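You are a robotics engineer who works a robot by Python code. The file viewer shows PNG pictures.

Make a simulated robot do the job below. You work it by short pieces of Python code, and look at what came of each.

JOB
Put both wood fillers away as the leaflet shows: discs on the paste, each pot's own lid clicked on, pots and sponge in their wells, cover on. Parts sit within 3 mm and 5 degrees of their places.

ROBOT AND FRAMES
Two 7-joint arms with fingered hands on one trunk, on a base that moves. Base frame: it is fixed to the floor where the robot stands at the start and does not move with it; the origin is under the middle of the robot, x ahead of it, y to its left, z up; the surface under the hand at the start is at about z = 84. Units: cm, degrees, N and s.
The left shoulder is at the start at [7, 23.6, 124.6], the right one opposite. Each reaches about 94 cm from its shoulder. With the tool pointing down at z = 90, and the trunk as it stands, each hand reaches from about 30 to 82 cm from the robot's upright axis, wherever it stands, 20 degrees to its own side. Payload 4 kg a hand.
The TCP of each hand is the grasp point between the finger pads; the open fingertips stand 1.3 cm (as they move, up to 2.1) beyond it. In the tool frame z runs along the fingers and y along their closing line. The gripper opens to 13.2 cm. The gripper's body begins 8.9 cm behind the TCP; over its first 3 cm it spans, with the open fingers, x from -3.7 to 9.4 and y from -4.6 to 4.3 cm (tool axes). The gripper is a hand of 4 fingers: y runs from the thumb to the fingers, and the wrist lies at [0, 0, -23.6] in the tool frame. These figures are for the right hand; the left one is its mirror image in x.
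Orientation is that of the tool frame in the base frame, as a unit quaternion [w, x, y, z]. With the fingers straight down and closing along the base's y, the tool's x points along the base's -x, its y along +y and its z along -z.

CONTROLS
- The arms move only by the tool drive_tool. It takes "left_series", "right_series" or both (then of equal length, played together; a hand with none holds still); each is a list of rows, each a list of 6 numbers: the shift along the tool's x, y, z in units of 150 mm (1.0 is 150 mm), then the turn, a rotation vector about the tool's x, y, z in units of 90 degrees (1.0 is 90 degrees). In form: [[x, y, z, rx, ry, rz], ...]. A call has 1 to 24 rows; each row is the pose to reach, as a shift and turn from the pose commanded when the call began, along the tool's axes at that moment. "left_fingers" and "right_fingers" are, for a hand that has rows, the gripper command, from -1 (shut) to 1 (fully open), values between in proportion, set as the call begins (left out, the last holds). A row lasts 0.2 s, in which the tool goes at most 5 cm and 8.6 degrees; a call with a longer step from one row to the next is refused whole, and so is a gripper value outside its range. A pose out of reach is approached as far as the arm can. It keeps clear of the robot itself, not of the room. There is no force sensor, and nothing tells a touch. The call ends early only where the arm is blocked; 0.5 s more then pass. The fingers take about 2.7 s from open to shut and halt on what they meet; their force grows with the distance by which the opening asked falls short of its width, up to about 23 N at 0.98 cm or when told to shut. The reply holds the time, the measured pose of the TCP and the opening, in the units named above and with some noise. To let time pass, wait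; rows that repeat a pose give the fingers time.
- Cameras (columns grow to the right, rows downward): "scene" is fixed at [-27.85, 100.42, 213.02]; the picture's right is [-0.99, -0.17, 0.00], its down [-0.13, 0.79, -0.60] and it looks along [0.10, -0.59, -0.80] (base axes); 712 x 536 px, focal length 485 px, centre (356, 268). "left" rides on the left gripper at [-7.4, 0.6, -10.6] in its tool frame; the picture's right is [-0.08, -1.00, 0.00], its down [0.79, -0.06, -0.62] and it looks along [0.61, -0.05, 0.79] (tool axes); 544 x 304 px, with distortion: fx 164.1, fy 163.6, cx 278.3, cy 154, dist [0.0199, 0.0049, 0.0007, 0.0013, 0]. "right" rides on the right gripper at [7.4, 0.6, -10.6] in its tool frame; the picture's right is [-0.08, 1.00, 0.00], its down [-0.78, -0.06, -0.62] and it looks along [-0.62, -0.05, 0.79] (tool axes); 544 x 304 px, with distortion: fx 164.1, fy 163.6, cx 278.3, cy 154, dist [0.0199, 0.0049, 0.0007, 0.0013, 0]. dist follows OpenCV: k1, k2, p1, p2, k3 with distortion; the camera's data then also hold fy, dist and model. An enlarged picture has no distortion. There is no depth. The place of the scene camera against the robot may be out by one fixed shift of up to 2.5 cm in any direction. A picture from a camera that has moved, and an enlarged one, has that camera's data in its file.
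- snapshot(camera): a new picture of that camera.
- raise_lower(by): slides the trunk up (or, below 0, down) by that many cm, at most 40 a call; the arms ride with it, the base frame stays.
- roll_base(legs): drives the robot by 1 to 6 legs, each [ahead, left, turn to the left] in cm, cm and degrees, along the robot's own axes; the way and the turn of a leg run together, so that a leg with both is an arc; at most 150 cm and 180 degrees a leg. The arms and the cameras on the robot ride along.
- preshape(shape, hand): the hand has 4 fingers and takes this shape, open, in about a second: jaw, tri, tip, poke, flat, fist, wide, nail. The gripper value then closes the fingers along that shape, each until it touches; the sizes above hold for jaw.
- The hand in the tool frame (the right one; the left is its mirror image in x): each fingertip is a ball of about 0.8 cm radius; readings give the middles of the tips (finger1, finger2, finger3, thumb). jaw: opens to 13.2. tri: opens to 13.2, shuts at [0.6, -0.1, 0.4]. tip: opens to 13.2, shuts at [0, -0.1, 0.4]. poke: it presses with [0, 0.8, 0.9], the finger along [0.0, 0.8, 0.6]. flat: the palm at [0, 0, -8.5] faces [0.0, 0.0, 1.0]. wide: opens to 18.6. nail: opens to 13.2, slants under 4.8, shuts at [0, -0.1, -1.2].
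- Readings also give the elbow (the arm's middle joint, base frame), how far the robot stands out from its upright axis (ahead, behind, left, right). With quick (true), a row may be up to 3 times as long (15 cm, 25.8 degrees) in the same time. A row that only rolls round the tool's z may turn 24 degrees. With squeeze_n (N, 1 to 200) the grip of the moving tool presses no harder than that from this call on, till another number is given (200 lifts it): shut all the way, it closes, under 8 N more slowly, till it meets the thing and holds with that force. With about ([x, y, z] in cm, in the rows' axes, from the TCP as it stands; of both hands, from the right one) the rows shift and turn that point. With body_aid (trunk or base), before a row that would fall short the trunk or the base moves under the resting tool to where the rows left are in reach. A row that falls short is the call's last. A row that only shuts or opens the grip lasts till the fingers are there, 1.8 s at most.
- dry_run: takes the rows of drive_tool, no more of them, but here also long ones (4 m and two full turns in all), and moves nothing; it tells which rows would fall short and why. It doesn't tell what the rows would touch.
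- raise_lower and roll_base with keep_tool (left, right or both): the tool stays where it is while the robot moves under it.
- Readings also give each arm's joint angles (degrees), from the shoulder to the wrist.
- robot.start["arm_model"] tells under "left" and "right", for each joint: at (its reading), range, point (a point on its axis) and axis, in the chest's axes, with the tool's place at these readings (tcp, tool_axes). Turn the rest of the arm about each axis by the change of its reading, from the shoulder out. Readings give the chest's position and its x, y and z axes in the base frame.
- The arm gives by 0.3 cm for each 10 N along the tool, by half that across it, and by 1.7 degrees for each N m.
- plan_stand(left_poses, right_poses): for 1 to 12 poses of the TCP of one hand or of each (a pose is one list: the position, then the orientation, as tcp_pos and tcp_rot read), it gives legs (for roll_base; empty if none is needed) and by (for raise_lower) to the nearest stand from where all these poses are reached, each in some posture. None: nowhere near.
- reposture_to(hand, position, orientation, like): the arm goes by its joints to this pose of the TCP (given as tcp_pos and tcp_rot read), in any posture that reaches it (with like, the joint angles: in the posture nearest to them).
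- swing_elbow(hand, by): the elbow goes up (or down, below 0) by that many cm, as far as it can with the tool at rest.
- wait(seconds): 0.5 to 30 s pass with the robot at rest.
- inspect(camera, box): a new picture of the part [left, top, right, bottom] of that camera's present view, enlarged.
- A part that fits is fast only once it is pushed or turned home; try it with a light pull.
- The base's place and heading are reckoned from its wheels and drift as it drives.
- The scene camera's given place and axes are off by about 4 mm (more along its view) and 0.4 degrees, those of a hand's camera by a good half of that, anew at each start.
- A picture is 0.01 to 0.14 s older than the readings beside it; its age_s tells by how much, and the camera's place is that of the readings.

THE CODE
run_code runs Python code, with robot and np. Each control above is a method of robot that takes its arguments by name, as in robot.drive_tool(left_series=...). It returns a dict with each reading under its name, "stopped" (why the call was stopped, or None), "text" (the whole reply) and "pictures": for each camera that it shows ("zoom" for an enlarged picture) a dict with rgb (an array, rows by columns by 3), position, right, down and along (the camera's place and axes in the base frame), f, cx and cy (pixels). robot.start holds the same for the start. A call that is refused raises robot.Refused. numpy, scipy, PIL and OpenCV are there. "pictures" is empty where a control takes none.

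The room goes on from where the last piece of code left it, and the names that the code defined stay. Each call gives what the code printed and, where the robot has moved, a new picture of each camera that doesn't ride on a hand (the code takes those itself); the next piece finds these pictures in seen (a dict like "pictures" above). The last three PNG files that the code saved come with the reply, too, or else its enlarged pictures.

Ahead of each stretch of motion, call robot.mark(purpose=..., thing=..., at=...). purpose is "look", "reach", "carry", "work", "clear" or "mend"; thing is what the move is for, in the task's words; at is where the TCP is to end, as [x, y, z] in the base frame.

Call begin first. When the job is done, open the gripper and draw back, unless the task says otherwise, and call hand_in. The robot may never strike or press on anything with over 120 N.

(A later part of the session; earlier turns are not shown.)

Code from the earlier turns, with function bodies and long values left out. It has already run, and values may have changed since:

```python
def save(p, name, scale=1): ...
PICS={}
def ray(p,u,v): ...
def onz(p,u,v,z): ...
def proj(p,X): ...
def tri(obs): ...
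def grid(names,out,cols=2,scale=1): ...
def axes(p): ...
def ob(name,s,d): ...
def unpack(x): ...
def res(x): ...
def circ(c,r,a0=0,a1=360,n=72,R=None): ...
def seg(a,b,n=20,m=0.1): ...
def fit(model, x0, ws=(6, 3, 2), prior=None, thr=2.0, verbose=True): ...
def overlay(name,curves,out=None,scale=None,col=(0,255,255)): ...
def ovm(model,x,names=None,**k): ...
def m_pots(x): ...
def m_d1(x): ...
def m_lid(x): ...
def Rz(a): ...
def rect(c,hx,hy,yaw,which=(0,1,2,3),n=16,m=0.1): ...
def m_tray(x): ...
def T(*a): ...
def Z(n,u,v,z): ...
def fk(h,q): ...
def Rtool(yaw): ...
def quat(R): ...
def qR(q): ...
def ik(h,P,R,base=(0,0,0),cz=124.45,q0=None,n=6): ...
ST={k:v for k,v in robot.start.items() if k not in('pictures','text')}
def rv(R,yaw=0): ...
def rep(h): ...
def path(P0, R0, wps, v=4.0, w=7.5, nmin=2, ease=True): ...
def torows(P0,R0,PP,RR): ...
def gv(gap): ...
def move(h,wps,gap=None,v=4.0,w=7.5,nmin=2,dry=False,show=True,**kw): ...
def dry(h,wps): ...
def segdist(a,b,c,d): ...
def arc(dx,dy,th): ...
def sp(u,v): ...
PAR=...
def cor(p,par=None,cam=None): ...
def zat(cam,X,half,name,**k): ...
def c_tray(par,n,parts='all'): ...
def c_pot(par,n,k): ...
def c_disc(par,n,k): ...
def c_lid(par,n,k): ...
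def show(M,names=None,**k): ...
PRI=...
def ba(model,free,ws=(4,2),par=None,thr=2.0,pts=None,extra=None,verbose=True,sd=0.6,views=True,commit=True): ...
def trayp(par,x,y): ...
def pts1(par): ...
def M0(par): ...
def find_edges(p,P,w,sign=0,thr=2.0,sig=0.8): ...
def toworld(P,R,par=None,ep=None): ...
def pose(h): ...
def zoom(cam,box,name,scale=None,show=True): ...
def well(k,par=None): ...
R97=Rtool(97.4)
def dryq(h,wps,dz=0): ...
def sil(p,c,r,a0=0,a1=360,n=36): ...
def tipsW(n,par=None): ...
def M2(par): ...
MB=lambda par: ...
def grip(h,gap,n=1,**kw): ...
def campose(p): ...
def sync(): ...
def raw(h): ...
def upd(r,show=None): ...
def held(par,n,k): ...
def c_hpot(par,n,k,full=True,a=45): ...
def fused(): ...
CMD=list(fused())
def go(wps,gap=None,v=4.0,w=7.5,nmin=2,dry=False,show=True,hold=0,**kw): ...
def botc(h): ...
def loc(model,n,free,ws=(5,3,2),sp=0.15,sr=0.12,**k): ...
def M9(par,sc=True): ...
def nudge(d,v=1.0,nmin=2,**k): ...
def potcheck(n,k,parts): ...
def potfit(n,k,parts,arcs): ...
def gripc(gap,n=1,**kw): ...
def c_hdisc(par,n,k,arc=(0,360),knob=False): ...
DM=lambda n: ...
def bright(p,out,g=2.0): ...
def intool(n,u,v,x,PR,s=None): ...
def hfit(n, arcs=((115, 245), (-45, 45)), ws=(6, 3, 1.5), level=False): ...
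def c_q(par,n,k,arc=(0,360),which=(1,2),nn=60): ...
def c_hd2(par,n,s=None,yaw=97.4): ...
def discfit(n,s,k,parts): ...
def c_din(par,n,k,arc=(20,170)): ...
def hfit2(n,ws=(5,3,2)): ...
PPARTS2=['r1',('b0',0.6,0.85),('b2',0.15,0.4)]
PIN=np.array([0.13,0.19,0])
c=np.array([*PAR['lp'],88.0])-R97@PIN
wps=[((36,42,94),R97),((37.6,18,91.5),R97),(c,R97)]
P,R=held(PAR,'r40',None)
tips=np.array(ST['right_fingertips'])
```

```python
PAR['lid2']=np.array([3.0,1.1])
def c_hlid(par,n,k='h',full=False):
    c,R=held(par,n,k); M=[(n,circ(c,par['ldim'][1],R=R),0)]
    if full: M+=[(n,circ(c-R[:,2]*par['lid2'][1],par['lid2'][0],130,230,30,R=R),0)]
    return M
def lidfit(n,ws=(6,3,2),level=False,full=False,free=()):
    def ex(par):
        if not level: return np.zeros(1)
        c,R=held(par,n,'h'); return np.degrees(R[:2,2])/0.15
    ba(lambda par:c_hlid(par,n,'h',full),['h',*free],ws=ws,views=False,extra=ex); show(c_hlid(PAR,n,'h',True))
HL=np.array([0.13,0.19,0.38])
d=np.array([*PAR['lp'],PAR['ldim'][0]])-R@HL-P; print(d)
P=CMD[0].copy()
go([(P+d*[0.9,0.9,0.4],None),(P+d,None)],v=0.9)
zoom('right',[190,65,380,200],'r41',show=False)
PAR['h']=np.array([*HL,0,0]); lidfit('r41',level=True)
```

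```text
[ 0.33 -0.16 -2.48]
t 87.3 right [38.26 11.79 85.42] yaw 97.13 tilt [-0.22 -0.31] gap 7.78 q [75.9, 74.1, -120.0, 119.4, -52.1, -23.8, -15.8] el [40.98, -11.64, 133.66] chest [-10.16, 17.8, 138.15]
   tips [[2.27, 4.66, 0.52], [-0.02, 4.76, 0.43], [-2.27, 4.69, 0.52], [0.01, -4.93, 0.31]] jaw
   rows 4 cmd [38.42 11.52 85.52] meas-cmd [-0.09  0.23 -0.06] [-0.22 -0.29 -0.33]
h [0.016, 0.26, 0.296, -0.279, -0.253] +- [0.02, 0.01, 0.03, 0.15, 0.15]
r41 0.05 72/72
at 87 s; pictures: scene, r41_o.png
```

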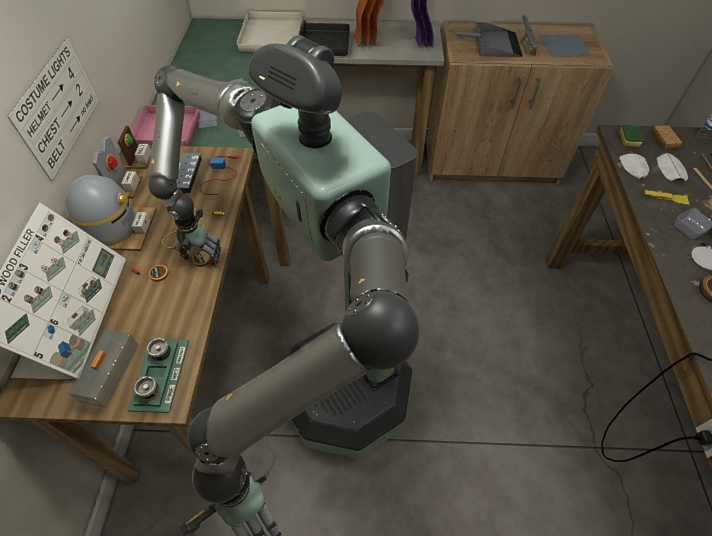

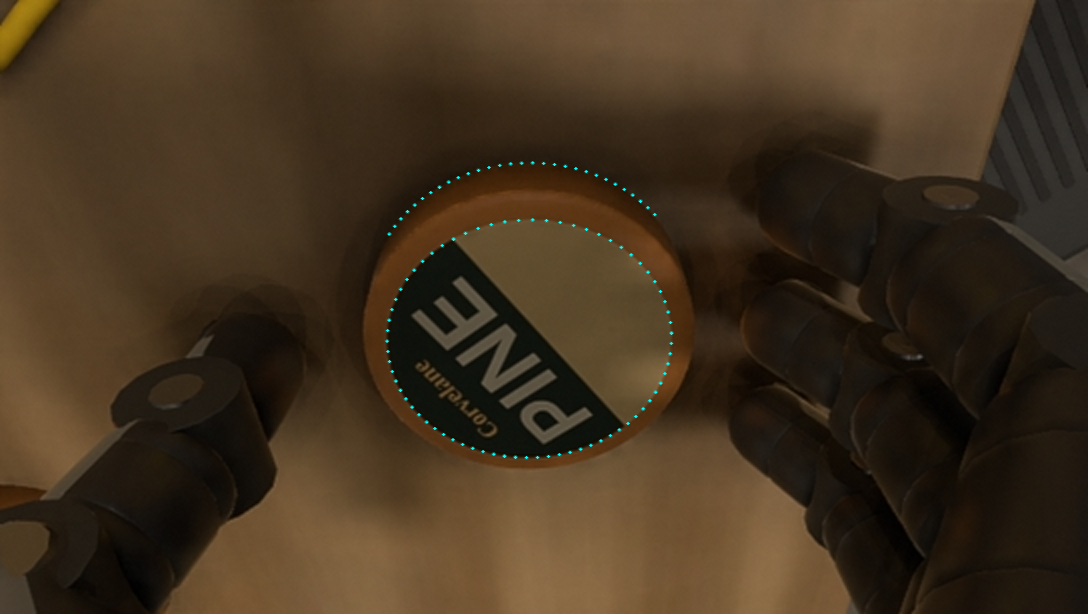

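```python
nudge(R97@np.array([-0.12,0.03,-0.06]),nmin=1,hold=5,gap=5.4,squeeze_n=3.5)
zoom('right',[190,65,380,200],'r42',show=False)
PAR['lid2']=np.array([2.94,1.1]); lidfit('r42')
```

```text
t 89.0 right [38.11 11.81 85.57] yaw 97.17 tilt [-0.23 -0.35] gap 5.3 q [76.1, 74.1, -119.9, 119.7, -52.3, -23.8, -15.5] el [40.98, -11.64, 133.66] chest [-10.16, 17.8, 138.15]
   tips [[2.32, 3.35, 0.51], [0.0, 3.66, 0.47], [-2.27, 3.29, 0.5], [-0.04, -3.68, 0.26]] jaw
   rows 6 cmd [38.38 11.63 85.58] meas-cmd [-0.18  0.18  0.02] [-0.23 -0.32 -0.3 ]
h [0.13, 0.212, 0.435, -0.038, -0.212] +- [0.03, 0.01, 0.05, 0.69, 0.68]
r42 0.04 72/72
at 89 s; pictures: scene, r42_o.png
```

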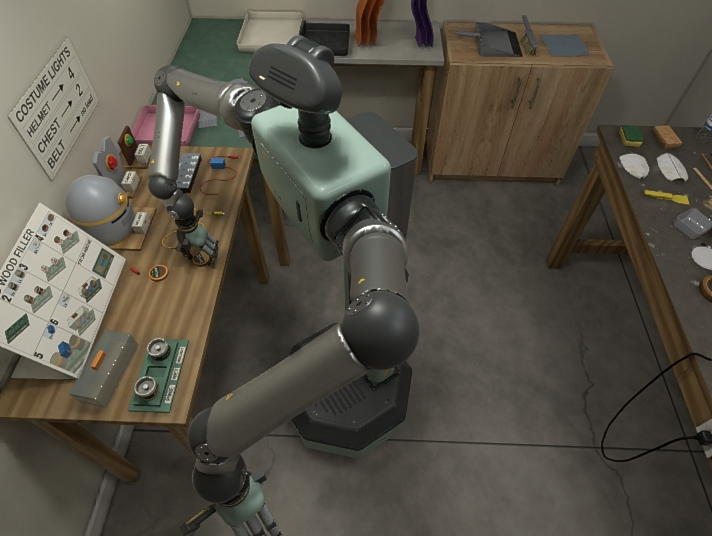

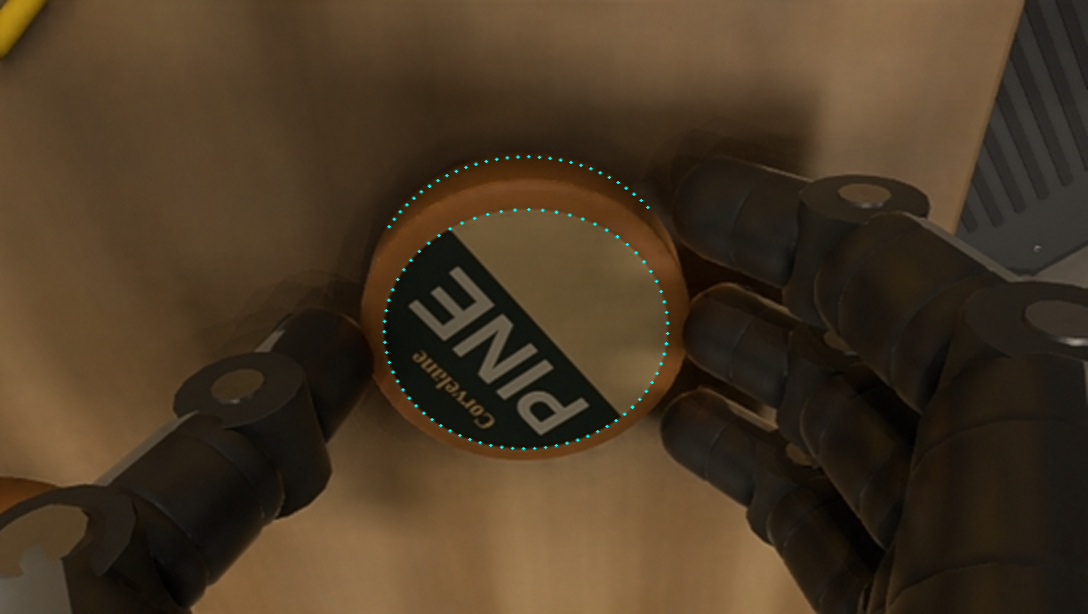

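```python
robot.mark(purpose='carry',thing='pine lid',at=[35.3,58.3,90.6])
nudge([0,0,1.5],v=0.5)
zoom('right',[190,65,380,200],'r43',show=False); lidfit('r43',ws=(8,5,3,2),full=False)
```

```text
t 90.1 right [38.1  11.93 87.09] yaw 97.13 tilt [-0.22 -0.35] gap 5.36 q [77.5, 75.5, -118.9, 121.6, -55.0, -23.3, -14.4] el [40.58, -12.6, 134.08] chest [-10.17, 17.78, 138.15]
   tips [[2.2, 3.35, 0.56], [-0.03, 3.61, 0.54], [-2.29, 3.35, 0.51], [-0.02, -3.65, 0.47]] jaw
   rows 4 cmd [38.38 11.63 87.08] meas-cmd [-0.17  0.21  0.02] [-0.2  -0.29 -0.32]
h [0.129, 0.132, 0.521, -0.96, -0.532] +- [0.03, 0.01, 0.05, 0.7, 0.69]
r43 0.04 72/72
at 90 s; pictures: scene, r43_o.png
```

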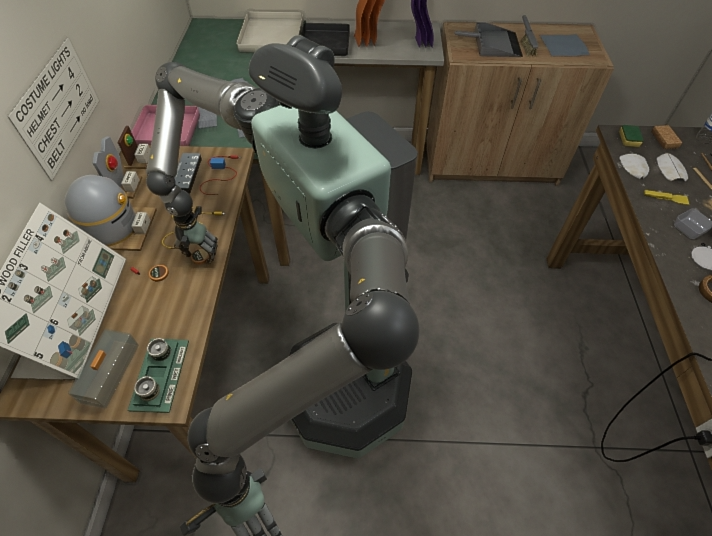

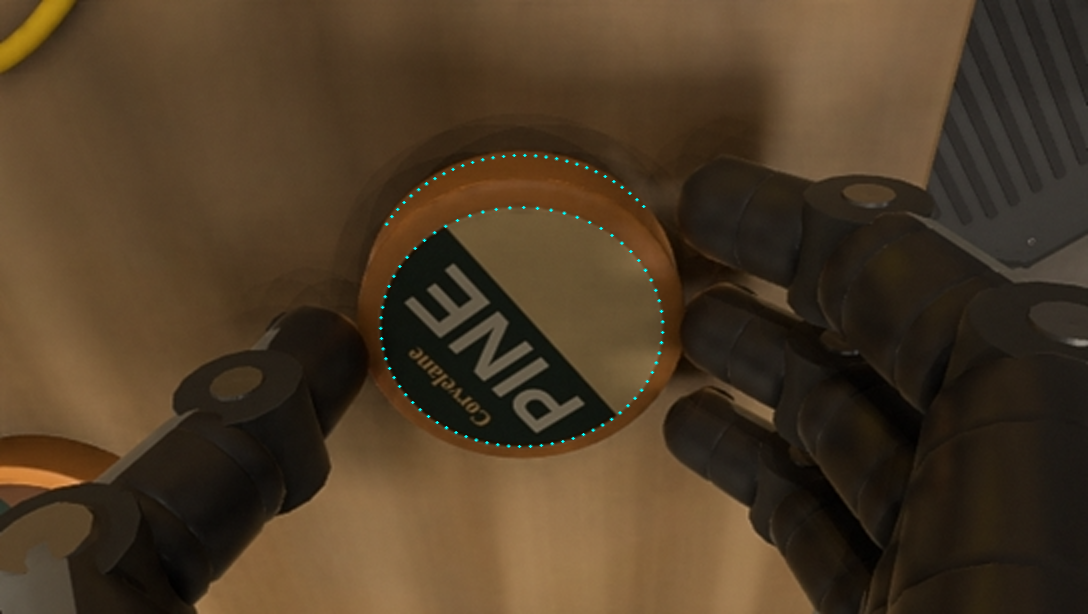

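```python
PRI['lid2']=(np.array([2.94,1.1]),[0.01,1]); lidfit('r43',ws=(4,2),full=True,free=['lid2'])
tgt=np.array([*PAR['qp'],89.77+0.7+PAR['lid2'][1]])-R97@PAR['h'][:3]-[0.1,0.2,-0.08]
wps=[((37.8,17,91),R97),((36.3,40,94),R97),(tgt+[0.1,-2,1.0],R97),(tgt,R97)]
go(wps,v=3.3)
zoom('right',[190,55,380,190],'r44',show=False); zat('scene',[*PAR['qp'],90],24,'s44')
lidfit('r44',ws=(8,5,3,2),full=True); show(c_hlid(PAR,'r44','h',True)+c_tray(PAR,'r44')+c_q(PAR,'r44','p',(200,350),(1,)))
```

```text
h [0.135, 0.131, 0.511, -0.915, -0.406] +- [0.03, 0.01, 0.05, 0.69, 0.64]
lid2 [2.941, 1.286] +- [0.01, 0.07]
r43 0.07 102/102
t 94.5 right [35.07 58.31 92.34] yaw 97.14 tilt [-0.33 -0.27] gap 5.32 q [82.5, -1.7, -108.5, 50.1, -71.2, 5.3, -0.2] el [33.14, 30.49, 132.8] chest [-10.18, 18.02, 138.25]
   tips [[2.2, 3.35, 0.56], [-0.03, 3.61, 0.54], [-2.29, 3.35, 0.51], [-0.02, -3.65, 0.47]] jaw
   rows 16 cmd [35.11 58.14 92.35] meas-cmd [0.05 0.16 0.01] [-0.3  -0.27 -0.32]
h [0.132, 0.115, 0.546, -1.176, -0.653] +- [0.02, 0.01, 0.04, 0.69, 0.54]
r44 0.08 98/102
at 95 s; pictures: scene, r43_o.png, s44.png, r44_o.png
```

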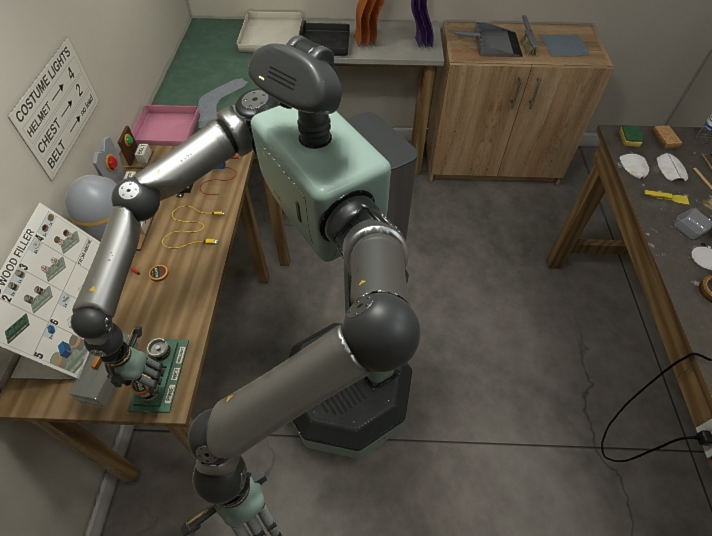

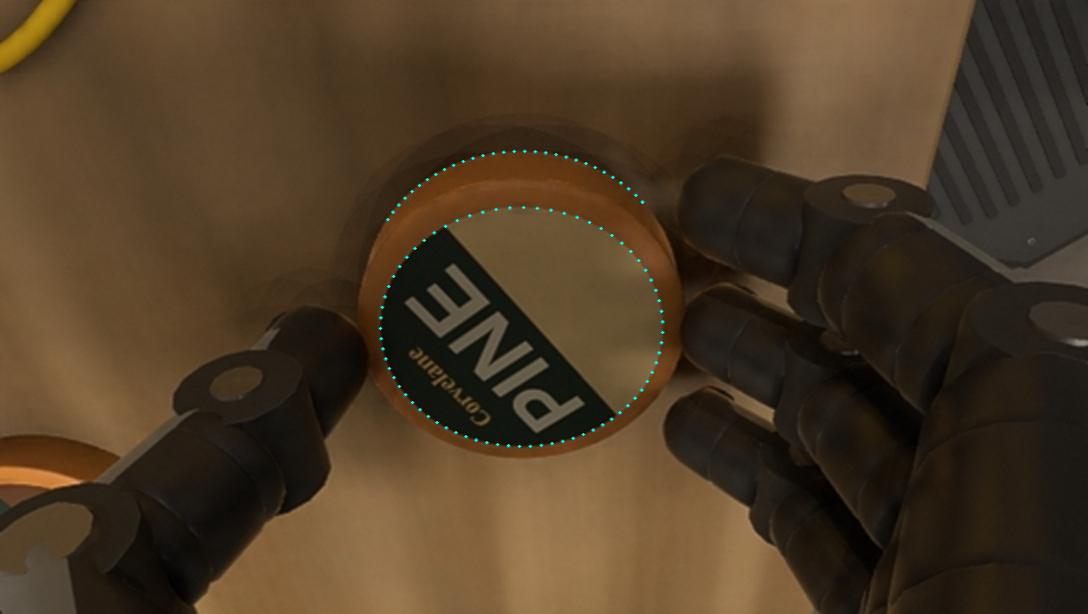

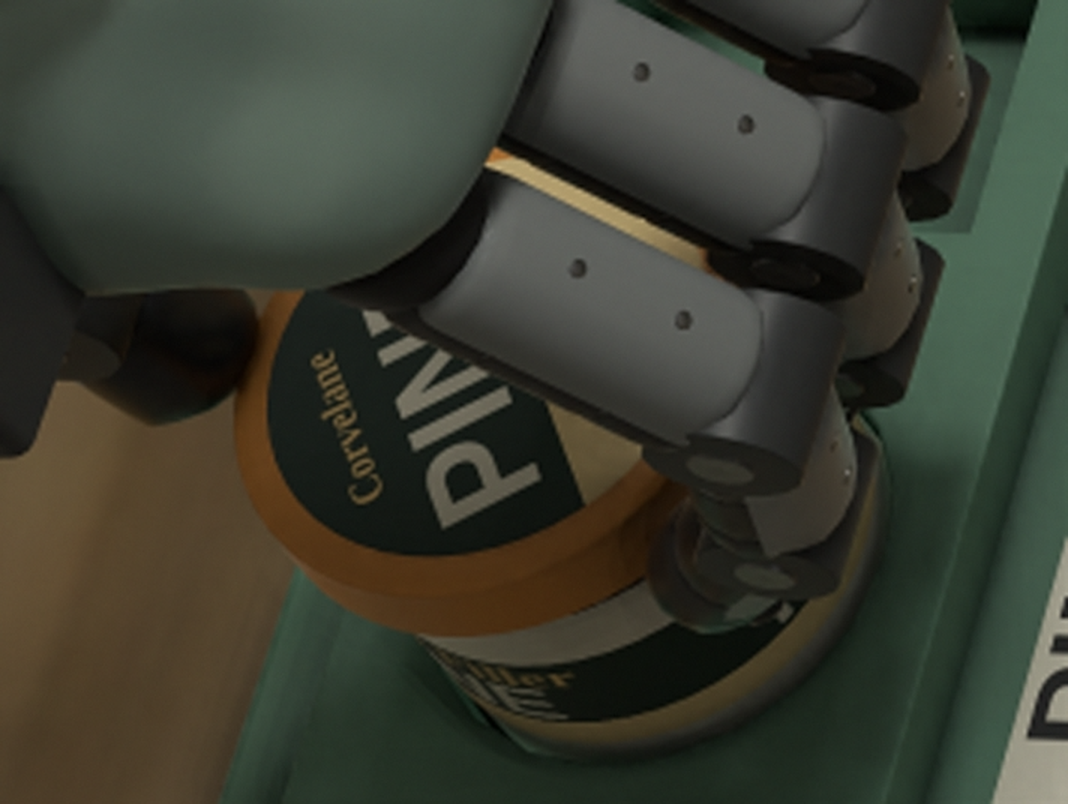

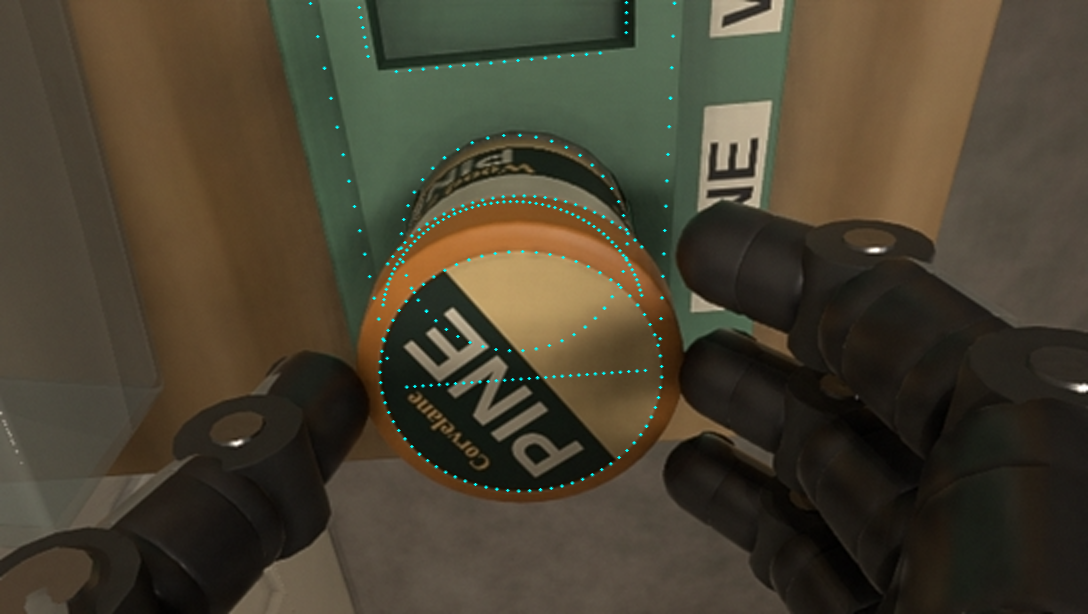

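```python
PAR['lid2']=np.array([3.01,1.13])
def lidcheck(n,s,k,parts,sarc=(5,125),potarc=True):
    PAR['v_'+PICS[n]['view']]=np.zeros(6)
    ba(lambda par:c_hlid(par,n),['h'],ws=(6,3,2),views=False,verbose=False)
    loc(lambda par:c_tray(par,n,parts),n,[],ws=(4,3))
    def Mx(par):
        c,R=held(par,n,'h'); M=c_hlid(par,n)+c_tray(par,n,parts)
        if s: M+=[(s,circ(c,par['ldim'][1],*sarc,40,R=R@Rz(-97.4)),0)]
        if potarc: M+=[(n,circ([*par['q'+k],par['qz'][0]-par['potb'][2]],par['potdim'][1],240,315,24),0)]
        return M
    loc(Mx,n,['h','q'+k],ws=(5,3,2),extra=lambda par:(par['q'+k]-PAR['q'+k])/0.02)
    c,R=held(PAR,n,'h'); e=c-R[:,2]*PAR['lid2'][1]-[*PAR['q'+k],PAR['qz'][0]]; print('lid bottom - rim',e,'tilt',np.degrees(R[:2,2])); show(Mx(PAR))
    return e
e=lidcheck('r44','s44','p',PPARTS2)
```

```text
v_right_94.5 [-0.133, 0.037, 0.05, -0.011, -0.024, -0.012] +- [0.06, 0.08, 0.13, 0.12, 0.12, 0.12]
r44 0.04 19/76
   tool [35.2  58.38 92.32] yaw 97.13 vs cmd [ 0.09  0.24 -0.03] [-0.32 -0.3  -0.27]
v_right_94.5 [-0.142, 0.067, 0.043, 0.024, -0.058, -0.025] +- [0.03, 0.03, 0.03, 0.11, 0.11, 0.1]
h [0.117, 0.117, 0.572, -1.21, -0.924] +- [0.02, 0.01, 0.03, 0.48, 0.54]
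qp [35.104, 58.171] +- [0.02, 0.01]
r44 0.15 171/172 | s44 0.11 40/40
   tool [35.22 58.39 92.34] yaw 97.12 vs cmd [ 0.11  0.25 -0.01] [-0.35 -0.33 -0.28]
lid bottom - rim [-0.    0.09  0.87] tilt [ 0.98 -0.41]
at 95 s; pictures: r44_o.png, s44_o.png
```

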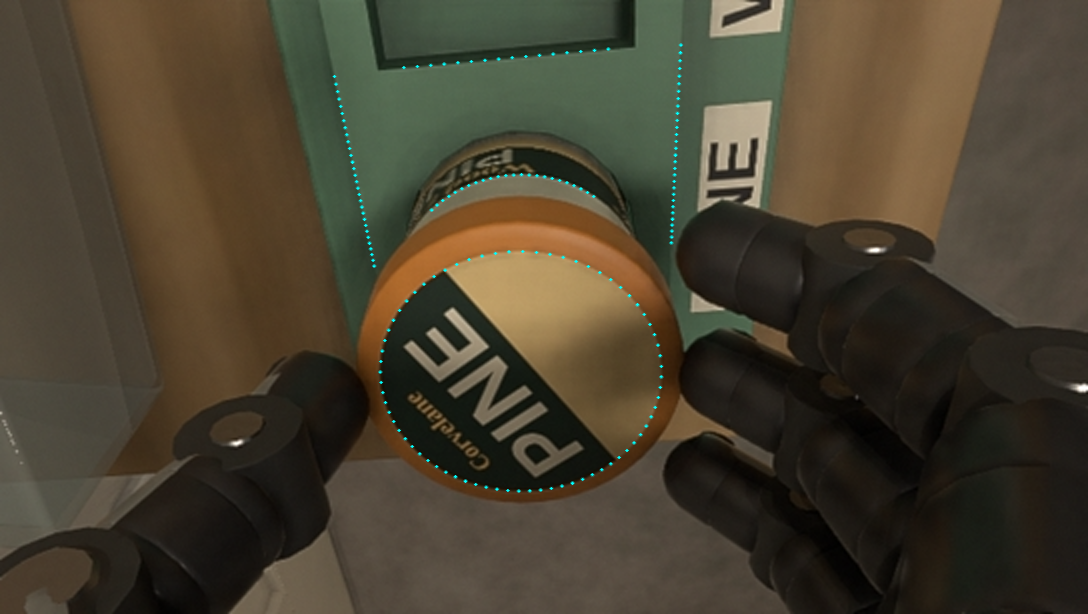

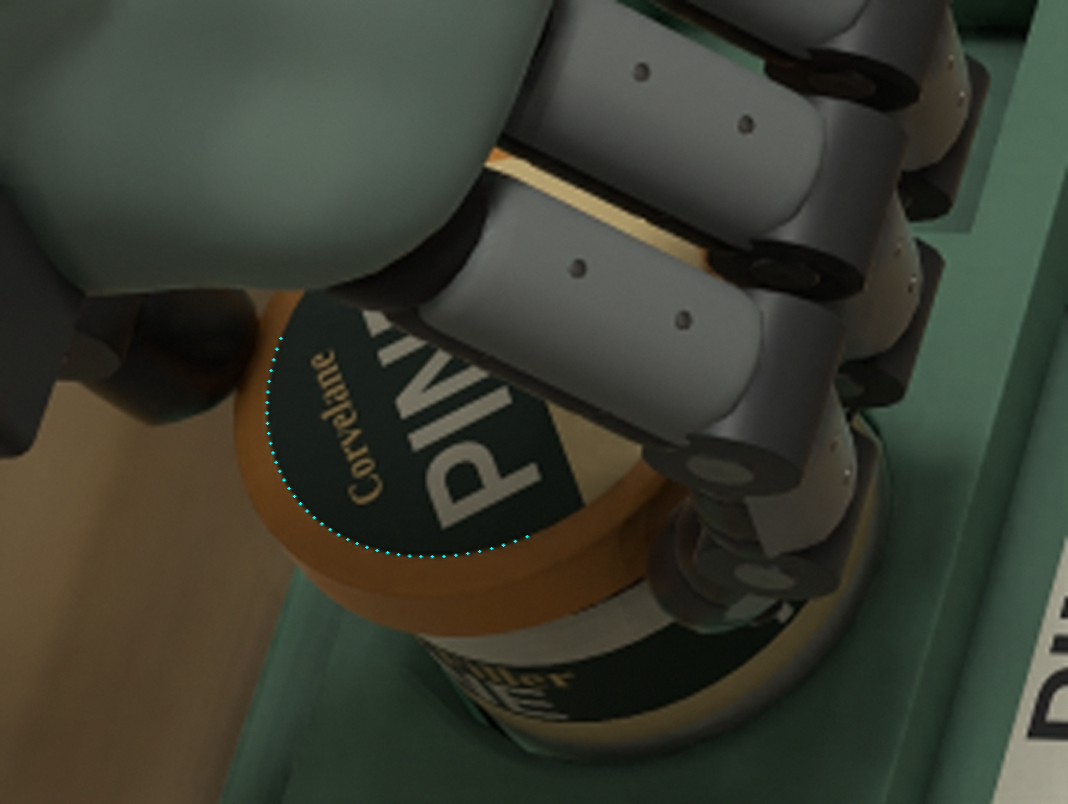

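```python
nudge([0,-0.09,-0.62],v=0.5)
zoom('right',[190,55,380,190],'r45',show=False); zat('scene',[*PAR['qp'],90],24,'s45',show=False)
e=lidcheck('r45','s45','p',PPARTS2)
```

```text
t 95.3 right [35.23 58.19 91.7 ] yaw 97.17 tilt [-0.34 -0.38] gap 5.32 q [81.9, -1.8, -108.8, 49.4, -70.7, 5.2, -0.6] el [32.85, 30.58, 132.39] chest [-10.18, 18.03, 138.25]
   tips [[2.2, 3.35, 0.56], [-0.03, 3.61, 0.54], [-2.29, 3.35, 0.51], [-0.02, -3.65, 0.47]] jaw
   rows 2 cmd [35.11 58.05 91.73] meas-cmd [0.13 0.19 0.02] [-0.33 -0.37 -0.22]
v_right_95.3 [-0.041, 0.052, 0.03, -0.01, -0.014, 0.005] +- [0.04, 0.04, 0.04, 0.12, 0.12, 0.12]
r45 0.09 69/76
   tool [35.28 58.25 91.71] yaw 97.15 vs cmd [ 0.16  0.2  -0.01] [-0.33 -0.39 -0.25]
v_right_95.3 [-0.051, 0.07, 0.04, 0.029, 0.0, 0.034] +- [0.03, 0.03, 0.03, 0.11, 0.11, 0.1]
h [0.111, 0.113, 0.58, -1.129, -1.046] +- [0.02, 0.01, 0.03, 0.49, 0.54]
qp [35.104, 58.162] +- [0.02, 0.01]
r45 0.13 161/172 | s45 0.11 40/40
   tool [35.28 58.27 91.71] yaw 97.14 vs cmd [ 0.17  0.22 -0.02] [-0.37 -0.37 -0.26]
lid bottom - rim [ 0.06 -0.01  0.23] tilt [ 0.89 -0.53]
at 95 s; pictures: scene, r45_o.png, s45_o.png
```

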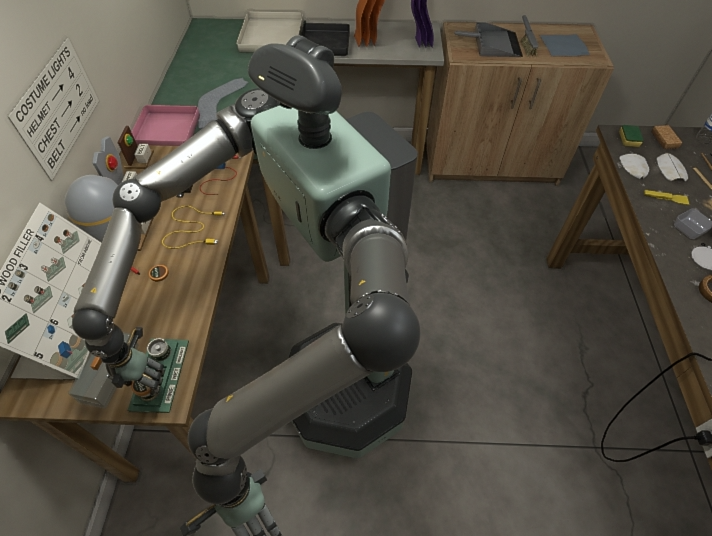

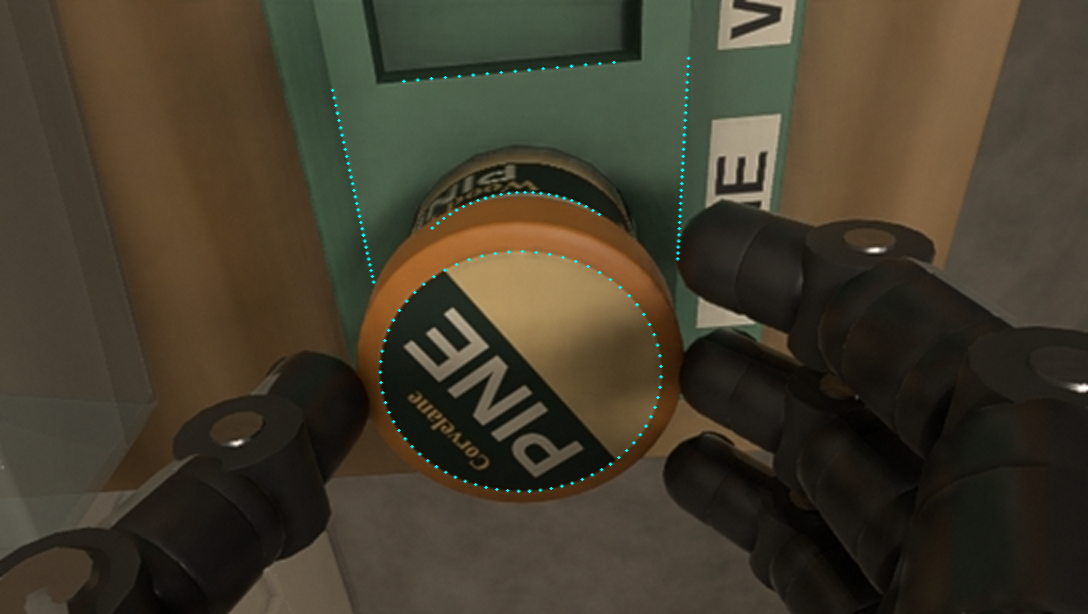

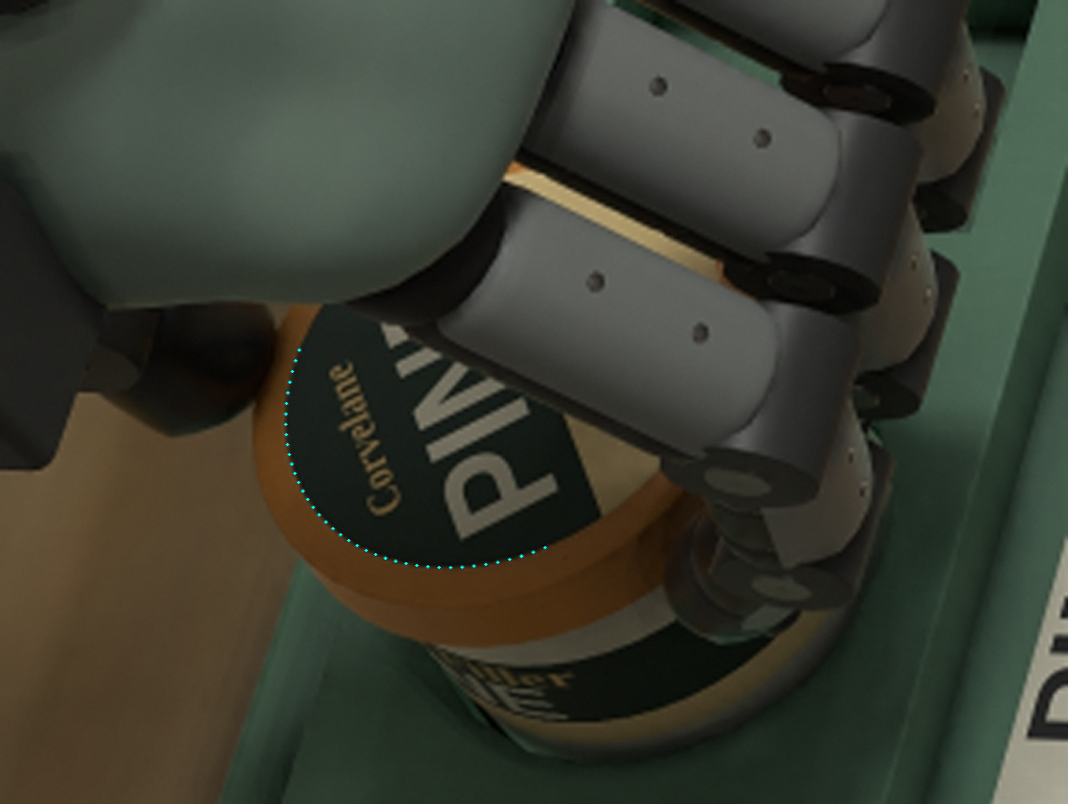

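```python
P=CMD[0].copy()
go([(P+[-0.05,0.01,-0.15],None),(P+[-0.05,0.01,-0.85],None)],v=0.3)
zoom('right',[190,55,380,190],'r46',show=False); zat('scene',[*PAR['qp'],90],24,'s46',show=False)
e=lidcheck('r46','s46','p',PPARTS2,potarc=False)
```

```text
t 96.6 right [35.16 58.38 90.81] yaw 97.12 tilt [-0.26 -0.47] gap 5.32 q [81.1, -2.3, -109.3, 48.3, -70.0, 5.2, -1.1] el [32.72, 30.86, 132.01] chest [-10.19, 18.03, 138.25]
   tips [[2.2, 3.35, 0.56], [-0.03, 3.61, 0.54], [-2.29, 3.35, 0.51], [-0.02, -3.65, 0.47]] jaw
   rows 4 cmd [35.06 58.06 90.88] meas-cmd [ 0.16  0.27 -0.04] [-0.25 -0.4  -0.28]
v_right_96.6 [-0.061, 0.118, 0.001, -0.019, -0.014, -0.002] +- [0.04, 0.04, 0.04, 0.12, 0.12, 0.12]
r46 0.09 58/76
   tool [35.22 58.48 90.89] yaw 97.11 vs cmd [0.16 0.42 0.01] [-0.24 -0.48 -0.29]
v_right_96.6 [-0.059, 0.111, -0.002, -0.019, -0.016, -0.009] +- [0.03, 0.04, 0.03, 0.12, 0.11, 0.11]
h [0.127, 0.122, 0.552, -1.208, -2.278] +- [0.03, 0.01, 0.04, 0.72, 0.67]
qp [35.104, 58.162] +- [0.02, 0.02]
r46 0.06 138/148 | s46 0.38 5/40
   tool [35.22 58.48 90.89] yaw 97.12 vs cmd [0.16 0.42 0.01] [-0.24 -0.49 -0.28]
lid bottom - rim [-0.    0.21 -0.57] tilt [ 0.99 -1.87]
at 97 s; pictures: scene, r46_o.png, s46_o.png
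```

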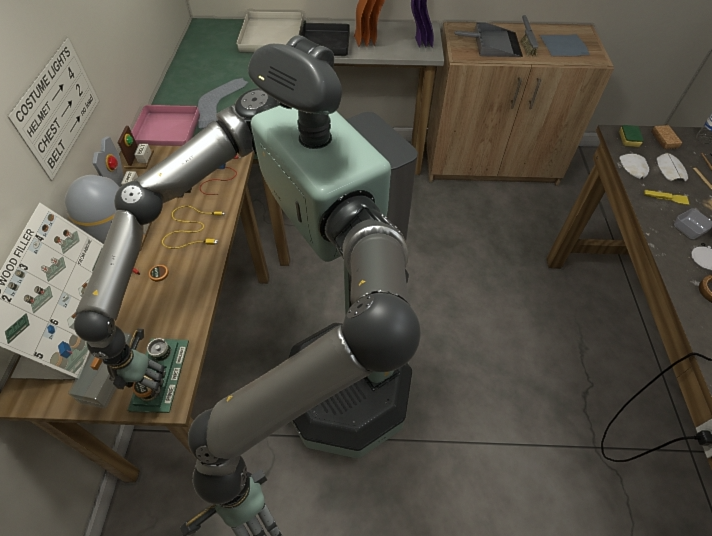

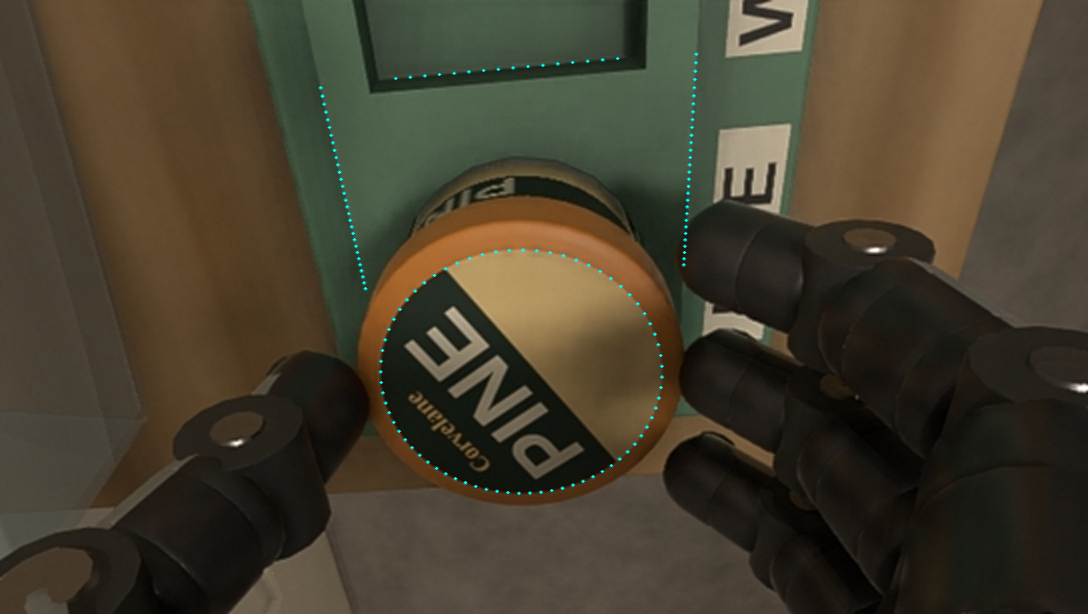

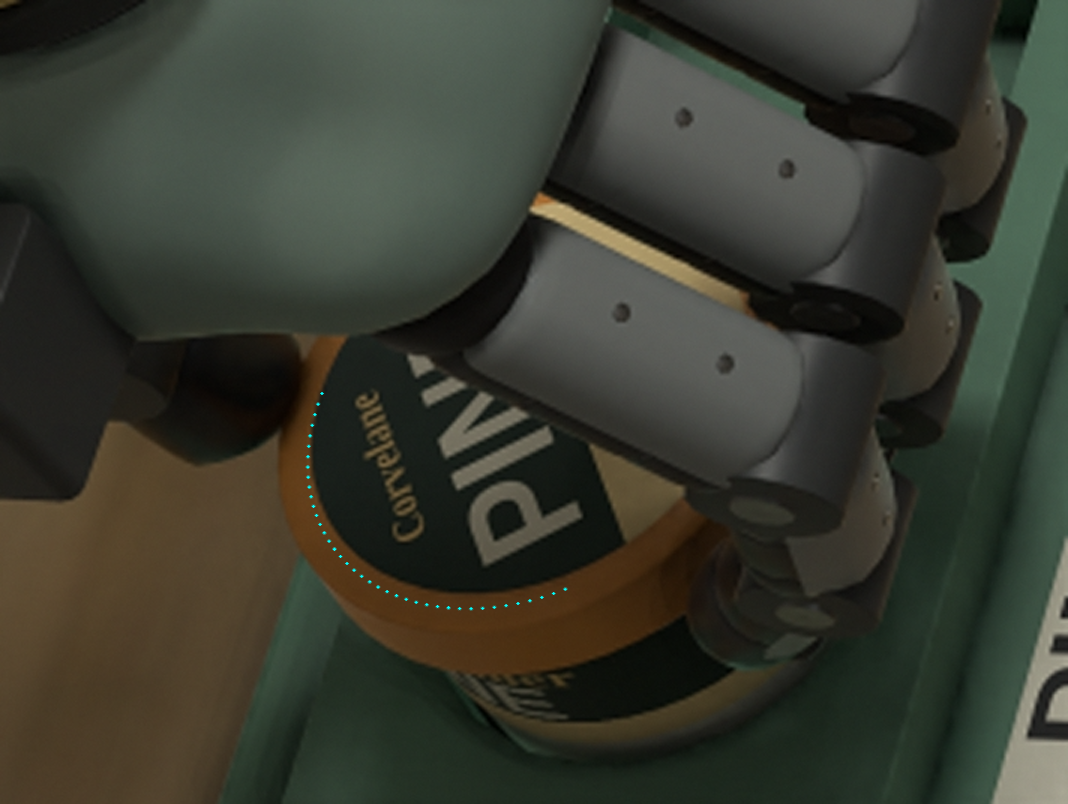

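```python
m=c_tray(PAR,'r45',['r1'])[0]; p=dict(cor(PICS['r45']),name='r45')
sg=[s for s in(1,-1) if find_edges(p,m[1],1.5,s)[2].mean()>0.8]; print(sg)
_ct=c_tray
def c_tray(par,n,parts='all'):
    M=_ct(par,n,parts)
    if parts!='all' and n[0]=='r':
        M=[(a,b,sg[0]) if k=='r1' else (a,b,c) for k,(a,b,c) in zip(parts,M)]
    return M
def lidcheck(n,s,k,parts,sarc=(5,125),potarc=True):
    PAR['v_'+PICS[n]['view']]=np.zeros(6)
    ba(lambda par:c_hlid(par,n),['h'],ws=(6,3,2),views=False,verbose=False)
    loc(lambda par:c_tray(par,n,parts),n,[],ws=(6,3))
    def Mx(par):
        c,R=held(par,n,'h'); M=c_hlid(par,n)+c_tray(par,n,parts)
        if s: M+=[(s,circ(c,par['ldim'][1],*sarc,40,R=R@Rz(-97.4)),0)]
        if potarc: M+=[(n,circ([*par['q'+k],par['qz'][0]-par['potb'][2]],par['potdim'][1],240,315,24),0)]
        return M
    loc(Mx,n,['h','q'+k],ws=(5,3,2),extra=lambda par:(par['q'+k]-PAR['q'+k])/0.02)
    c,R=held(PAR,n,'h'); e=c-R[:,2]*PAR['lid2'][1]-[*PAR['q'+k],PAR['qz'][0]]; print('lid bottom - rim',e,'tilt',np.degrees(R[:2,2]),'top z',c[2]); show(Mx(PAR))
    return e
e=lidcheck('r46','s46','p',PPARTS2,potarc=False)
```

```text
[-1]
v_right_96.6 [-0.079, -0.056, -0.135, 0.019, -0.017, -0.002] +- [0.04, 0.04, 0.04, 0.12, 0.12, 0.12]
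r46 0.06 66/76
   tool [35.25 58.26 90.88] yaw 97.11 vs cmd [0.19 0.2  0.01] [-0.28 -0.49 -0.29]
v_right_96.6 [-0.103, -0.039, -0.13, 0.051, 0.018, 0.074] +- [0.03, 0.04, 0.03, 0.11, 0.11, 0.1]
h [0.104, 0.114, 0.587, -1.148, -2.731] +- [0.02, 0.01, 0.03, 0.51, 0.59]
qp [35.104, 58.162] +- [0.02, 0.02]
r46 0.16 135/148 | s46 0.13 40/40
   tool [35.27 58.27 90.89] yaw 97.07 vs cmd [0.21 0.21 0.01] [-0.32 -0.42 -0.33]
lid bottom - rim [ 0.05  0.03 -0.6 ] tilt [ 1.06 -2.25] top z 90.29992479814084
at 97 s; pictures: r46_o.png, s46_o.png
```

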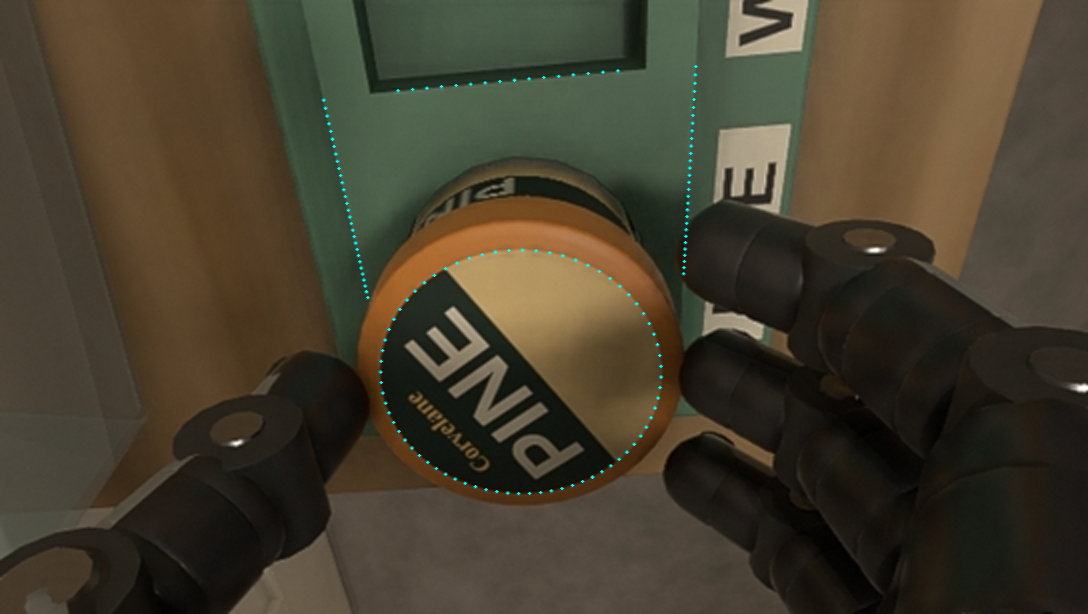

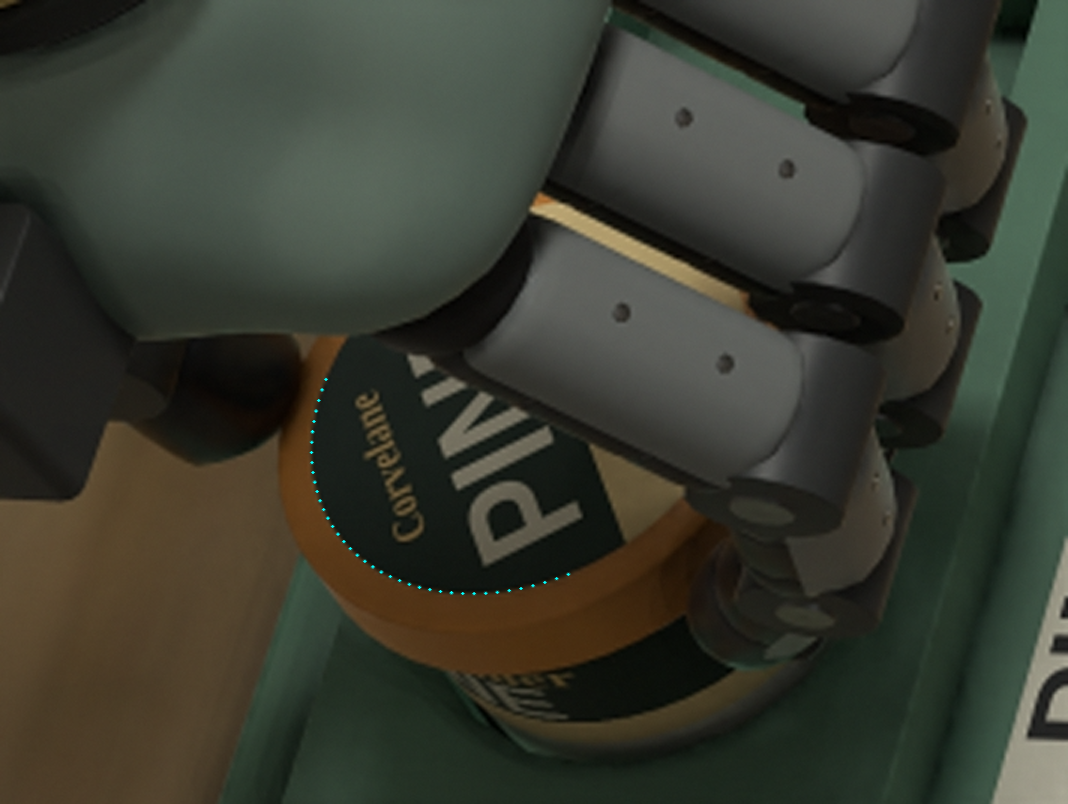

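```python
robot.mark(purpose='work',thing='pine lid',at=[float(CMD[0][0]),float(CMD[0][1]),90.5])
nudge([-0.04,-0.02,-0.35],v=0.2)
zoom('right',[190,55,380,190],'r47',show=False); zat('scene',[*PAR['qp'],90],24,'s47',show=False)
e=lidcheck('r47','s47','p',PPARTS2,potarc=False)
```

```text
t 97.2 right [35.18 58.31 90.48] yaw 97.14 tilt [-0.27 -0.49] gap 5.32 q [80.8, -2.5, -109.5, 47.8, -69.8, 5.2, -1.2] el [32.46, 30.91, 131.76] chest [-10.2, 18.01, 138.26]
   tips [[2.2, 3.35, 0.56], [-0.02, 3.59, 0.48], [-2.29, 3.35, 0.51], [-0.02, -3.65, 0.47]] jaw
   rows 2 cmd [35.02 58.04 90.53] meas-cmd [0.21 0.27 0.03] [-0.25 -0.41 -0.27]
v_right_97.2 [-0.028, 0.022, -0.099, 0.002, -0.003, -0.005] +- [0.04, 0.04, 0.04, 0.12, 0.12, 0.12]
r47 0.07 63/76
   tool [35.21 58.27 90.57] yaw 97.14 vs cmd [0.18 0.23 0.05] [-0.27 -0.5  -0.26]
v_right_97.2 [-0.048, 0.034, -0.094, 0.026, 0.023, 0.06] +- [0.03, 0.03, 0.03, 0.11, 0.11, 0.1]
h [0.113, 0.117, 0.377, -0.571, -0.53] +- [0.02, 0.01, 0.03, 0.49, 0.53]
qp [35.104, 58.162] +- [0.02, 0.02]
r47 0.14 134/148 | s47 0.11 40/40
   tool [35.22 58.28 90.58] yaw 97.11 vs cmd [0.2  0.24 0.05] [-0.3  -0.44 -0.29]
lid bottom - rim [ 0.01 -0.01 -0.7 ] tilt [ 0.2  -0.16] top z 90.19761410481775
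at 97 s; pictures: scene, r47_o.png, s47_o.png
```

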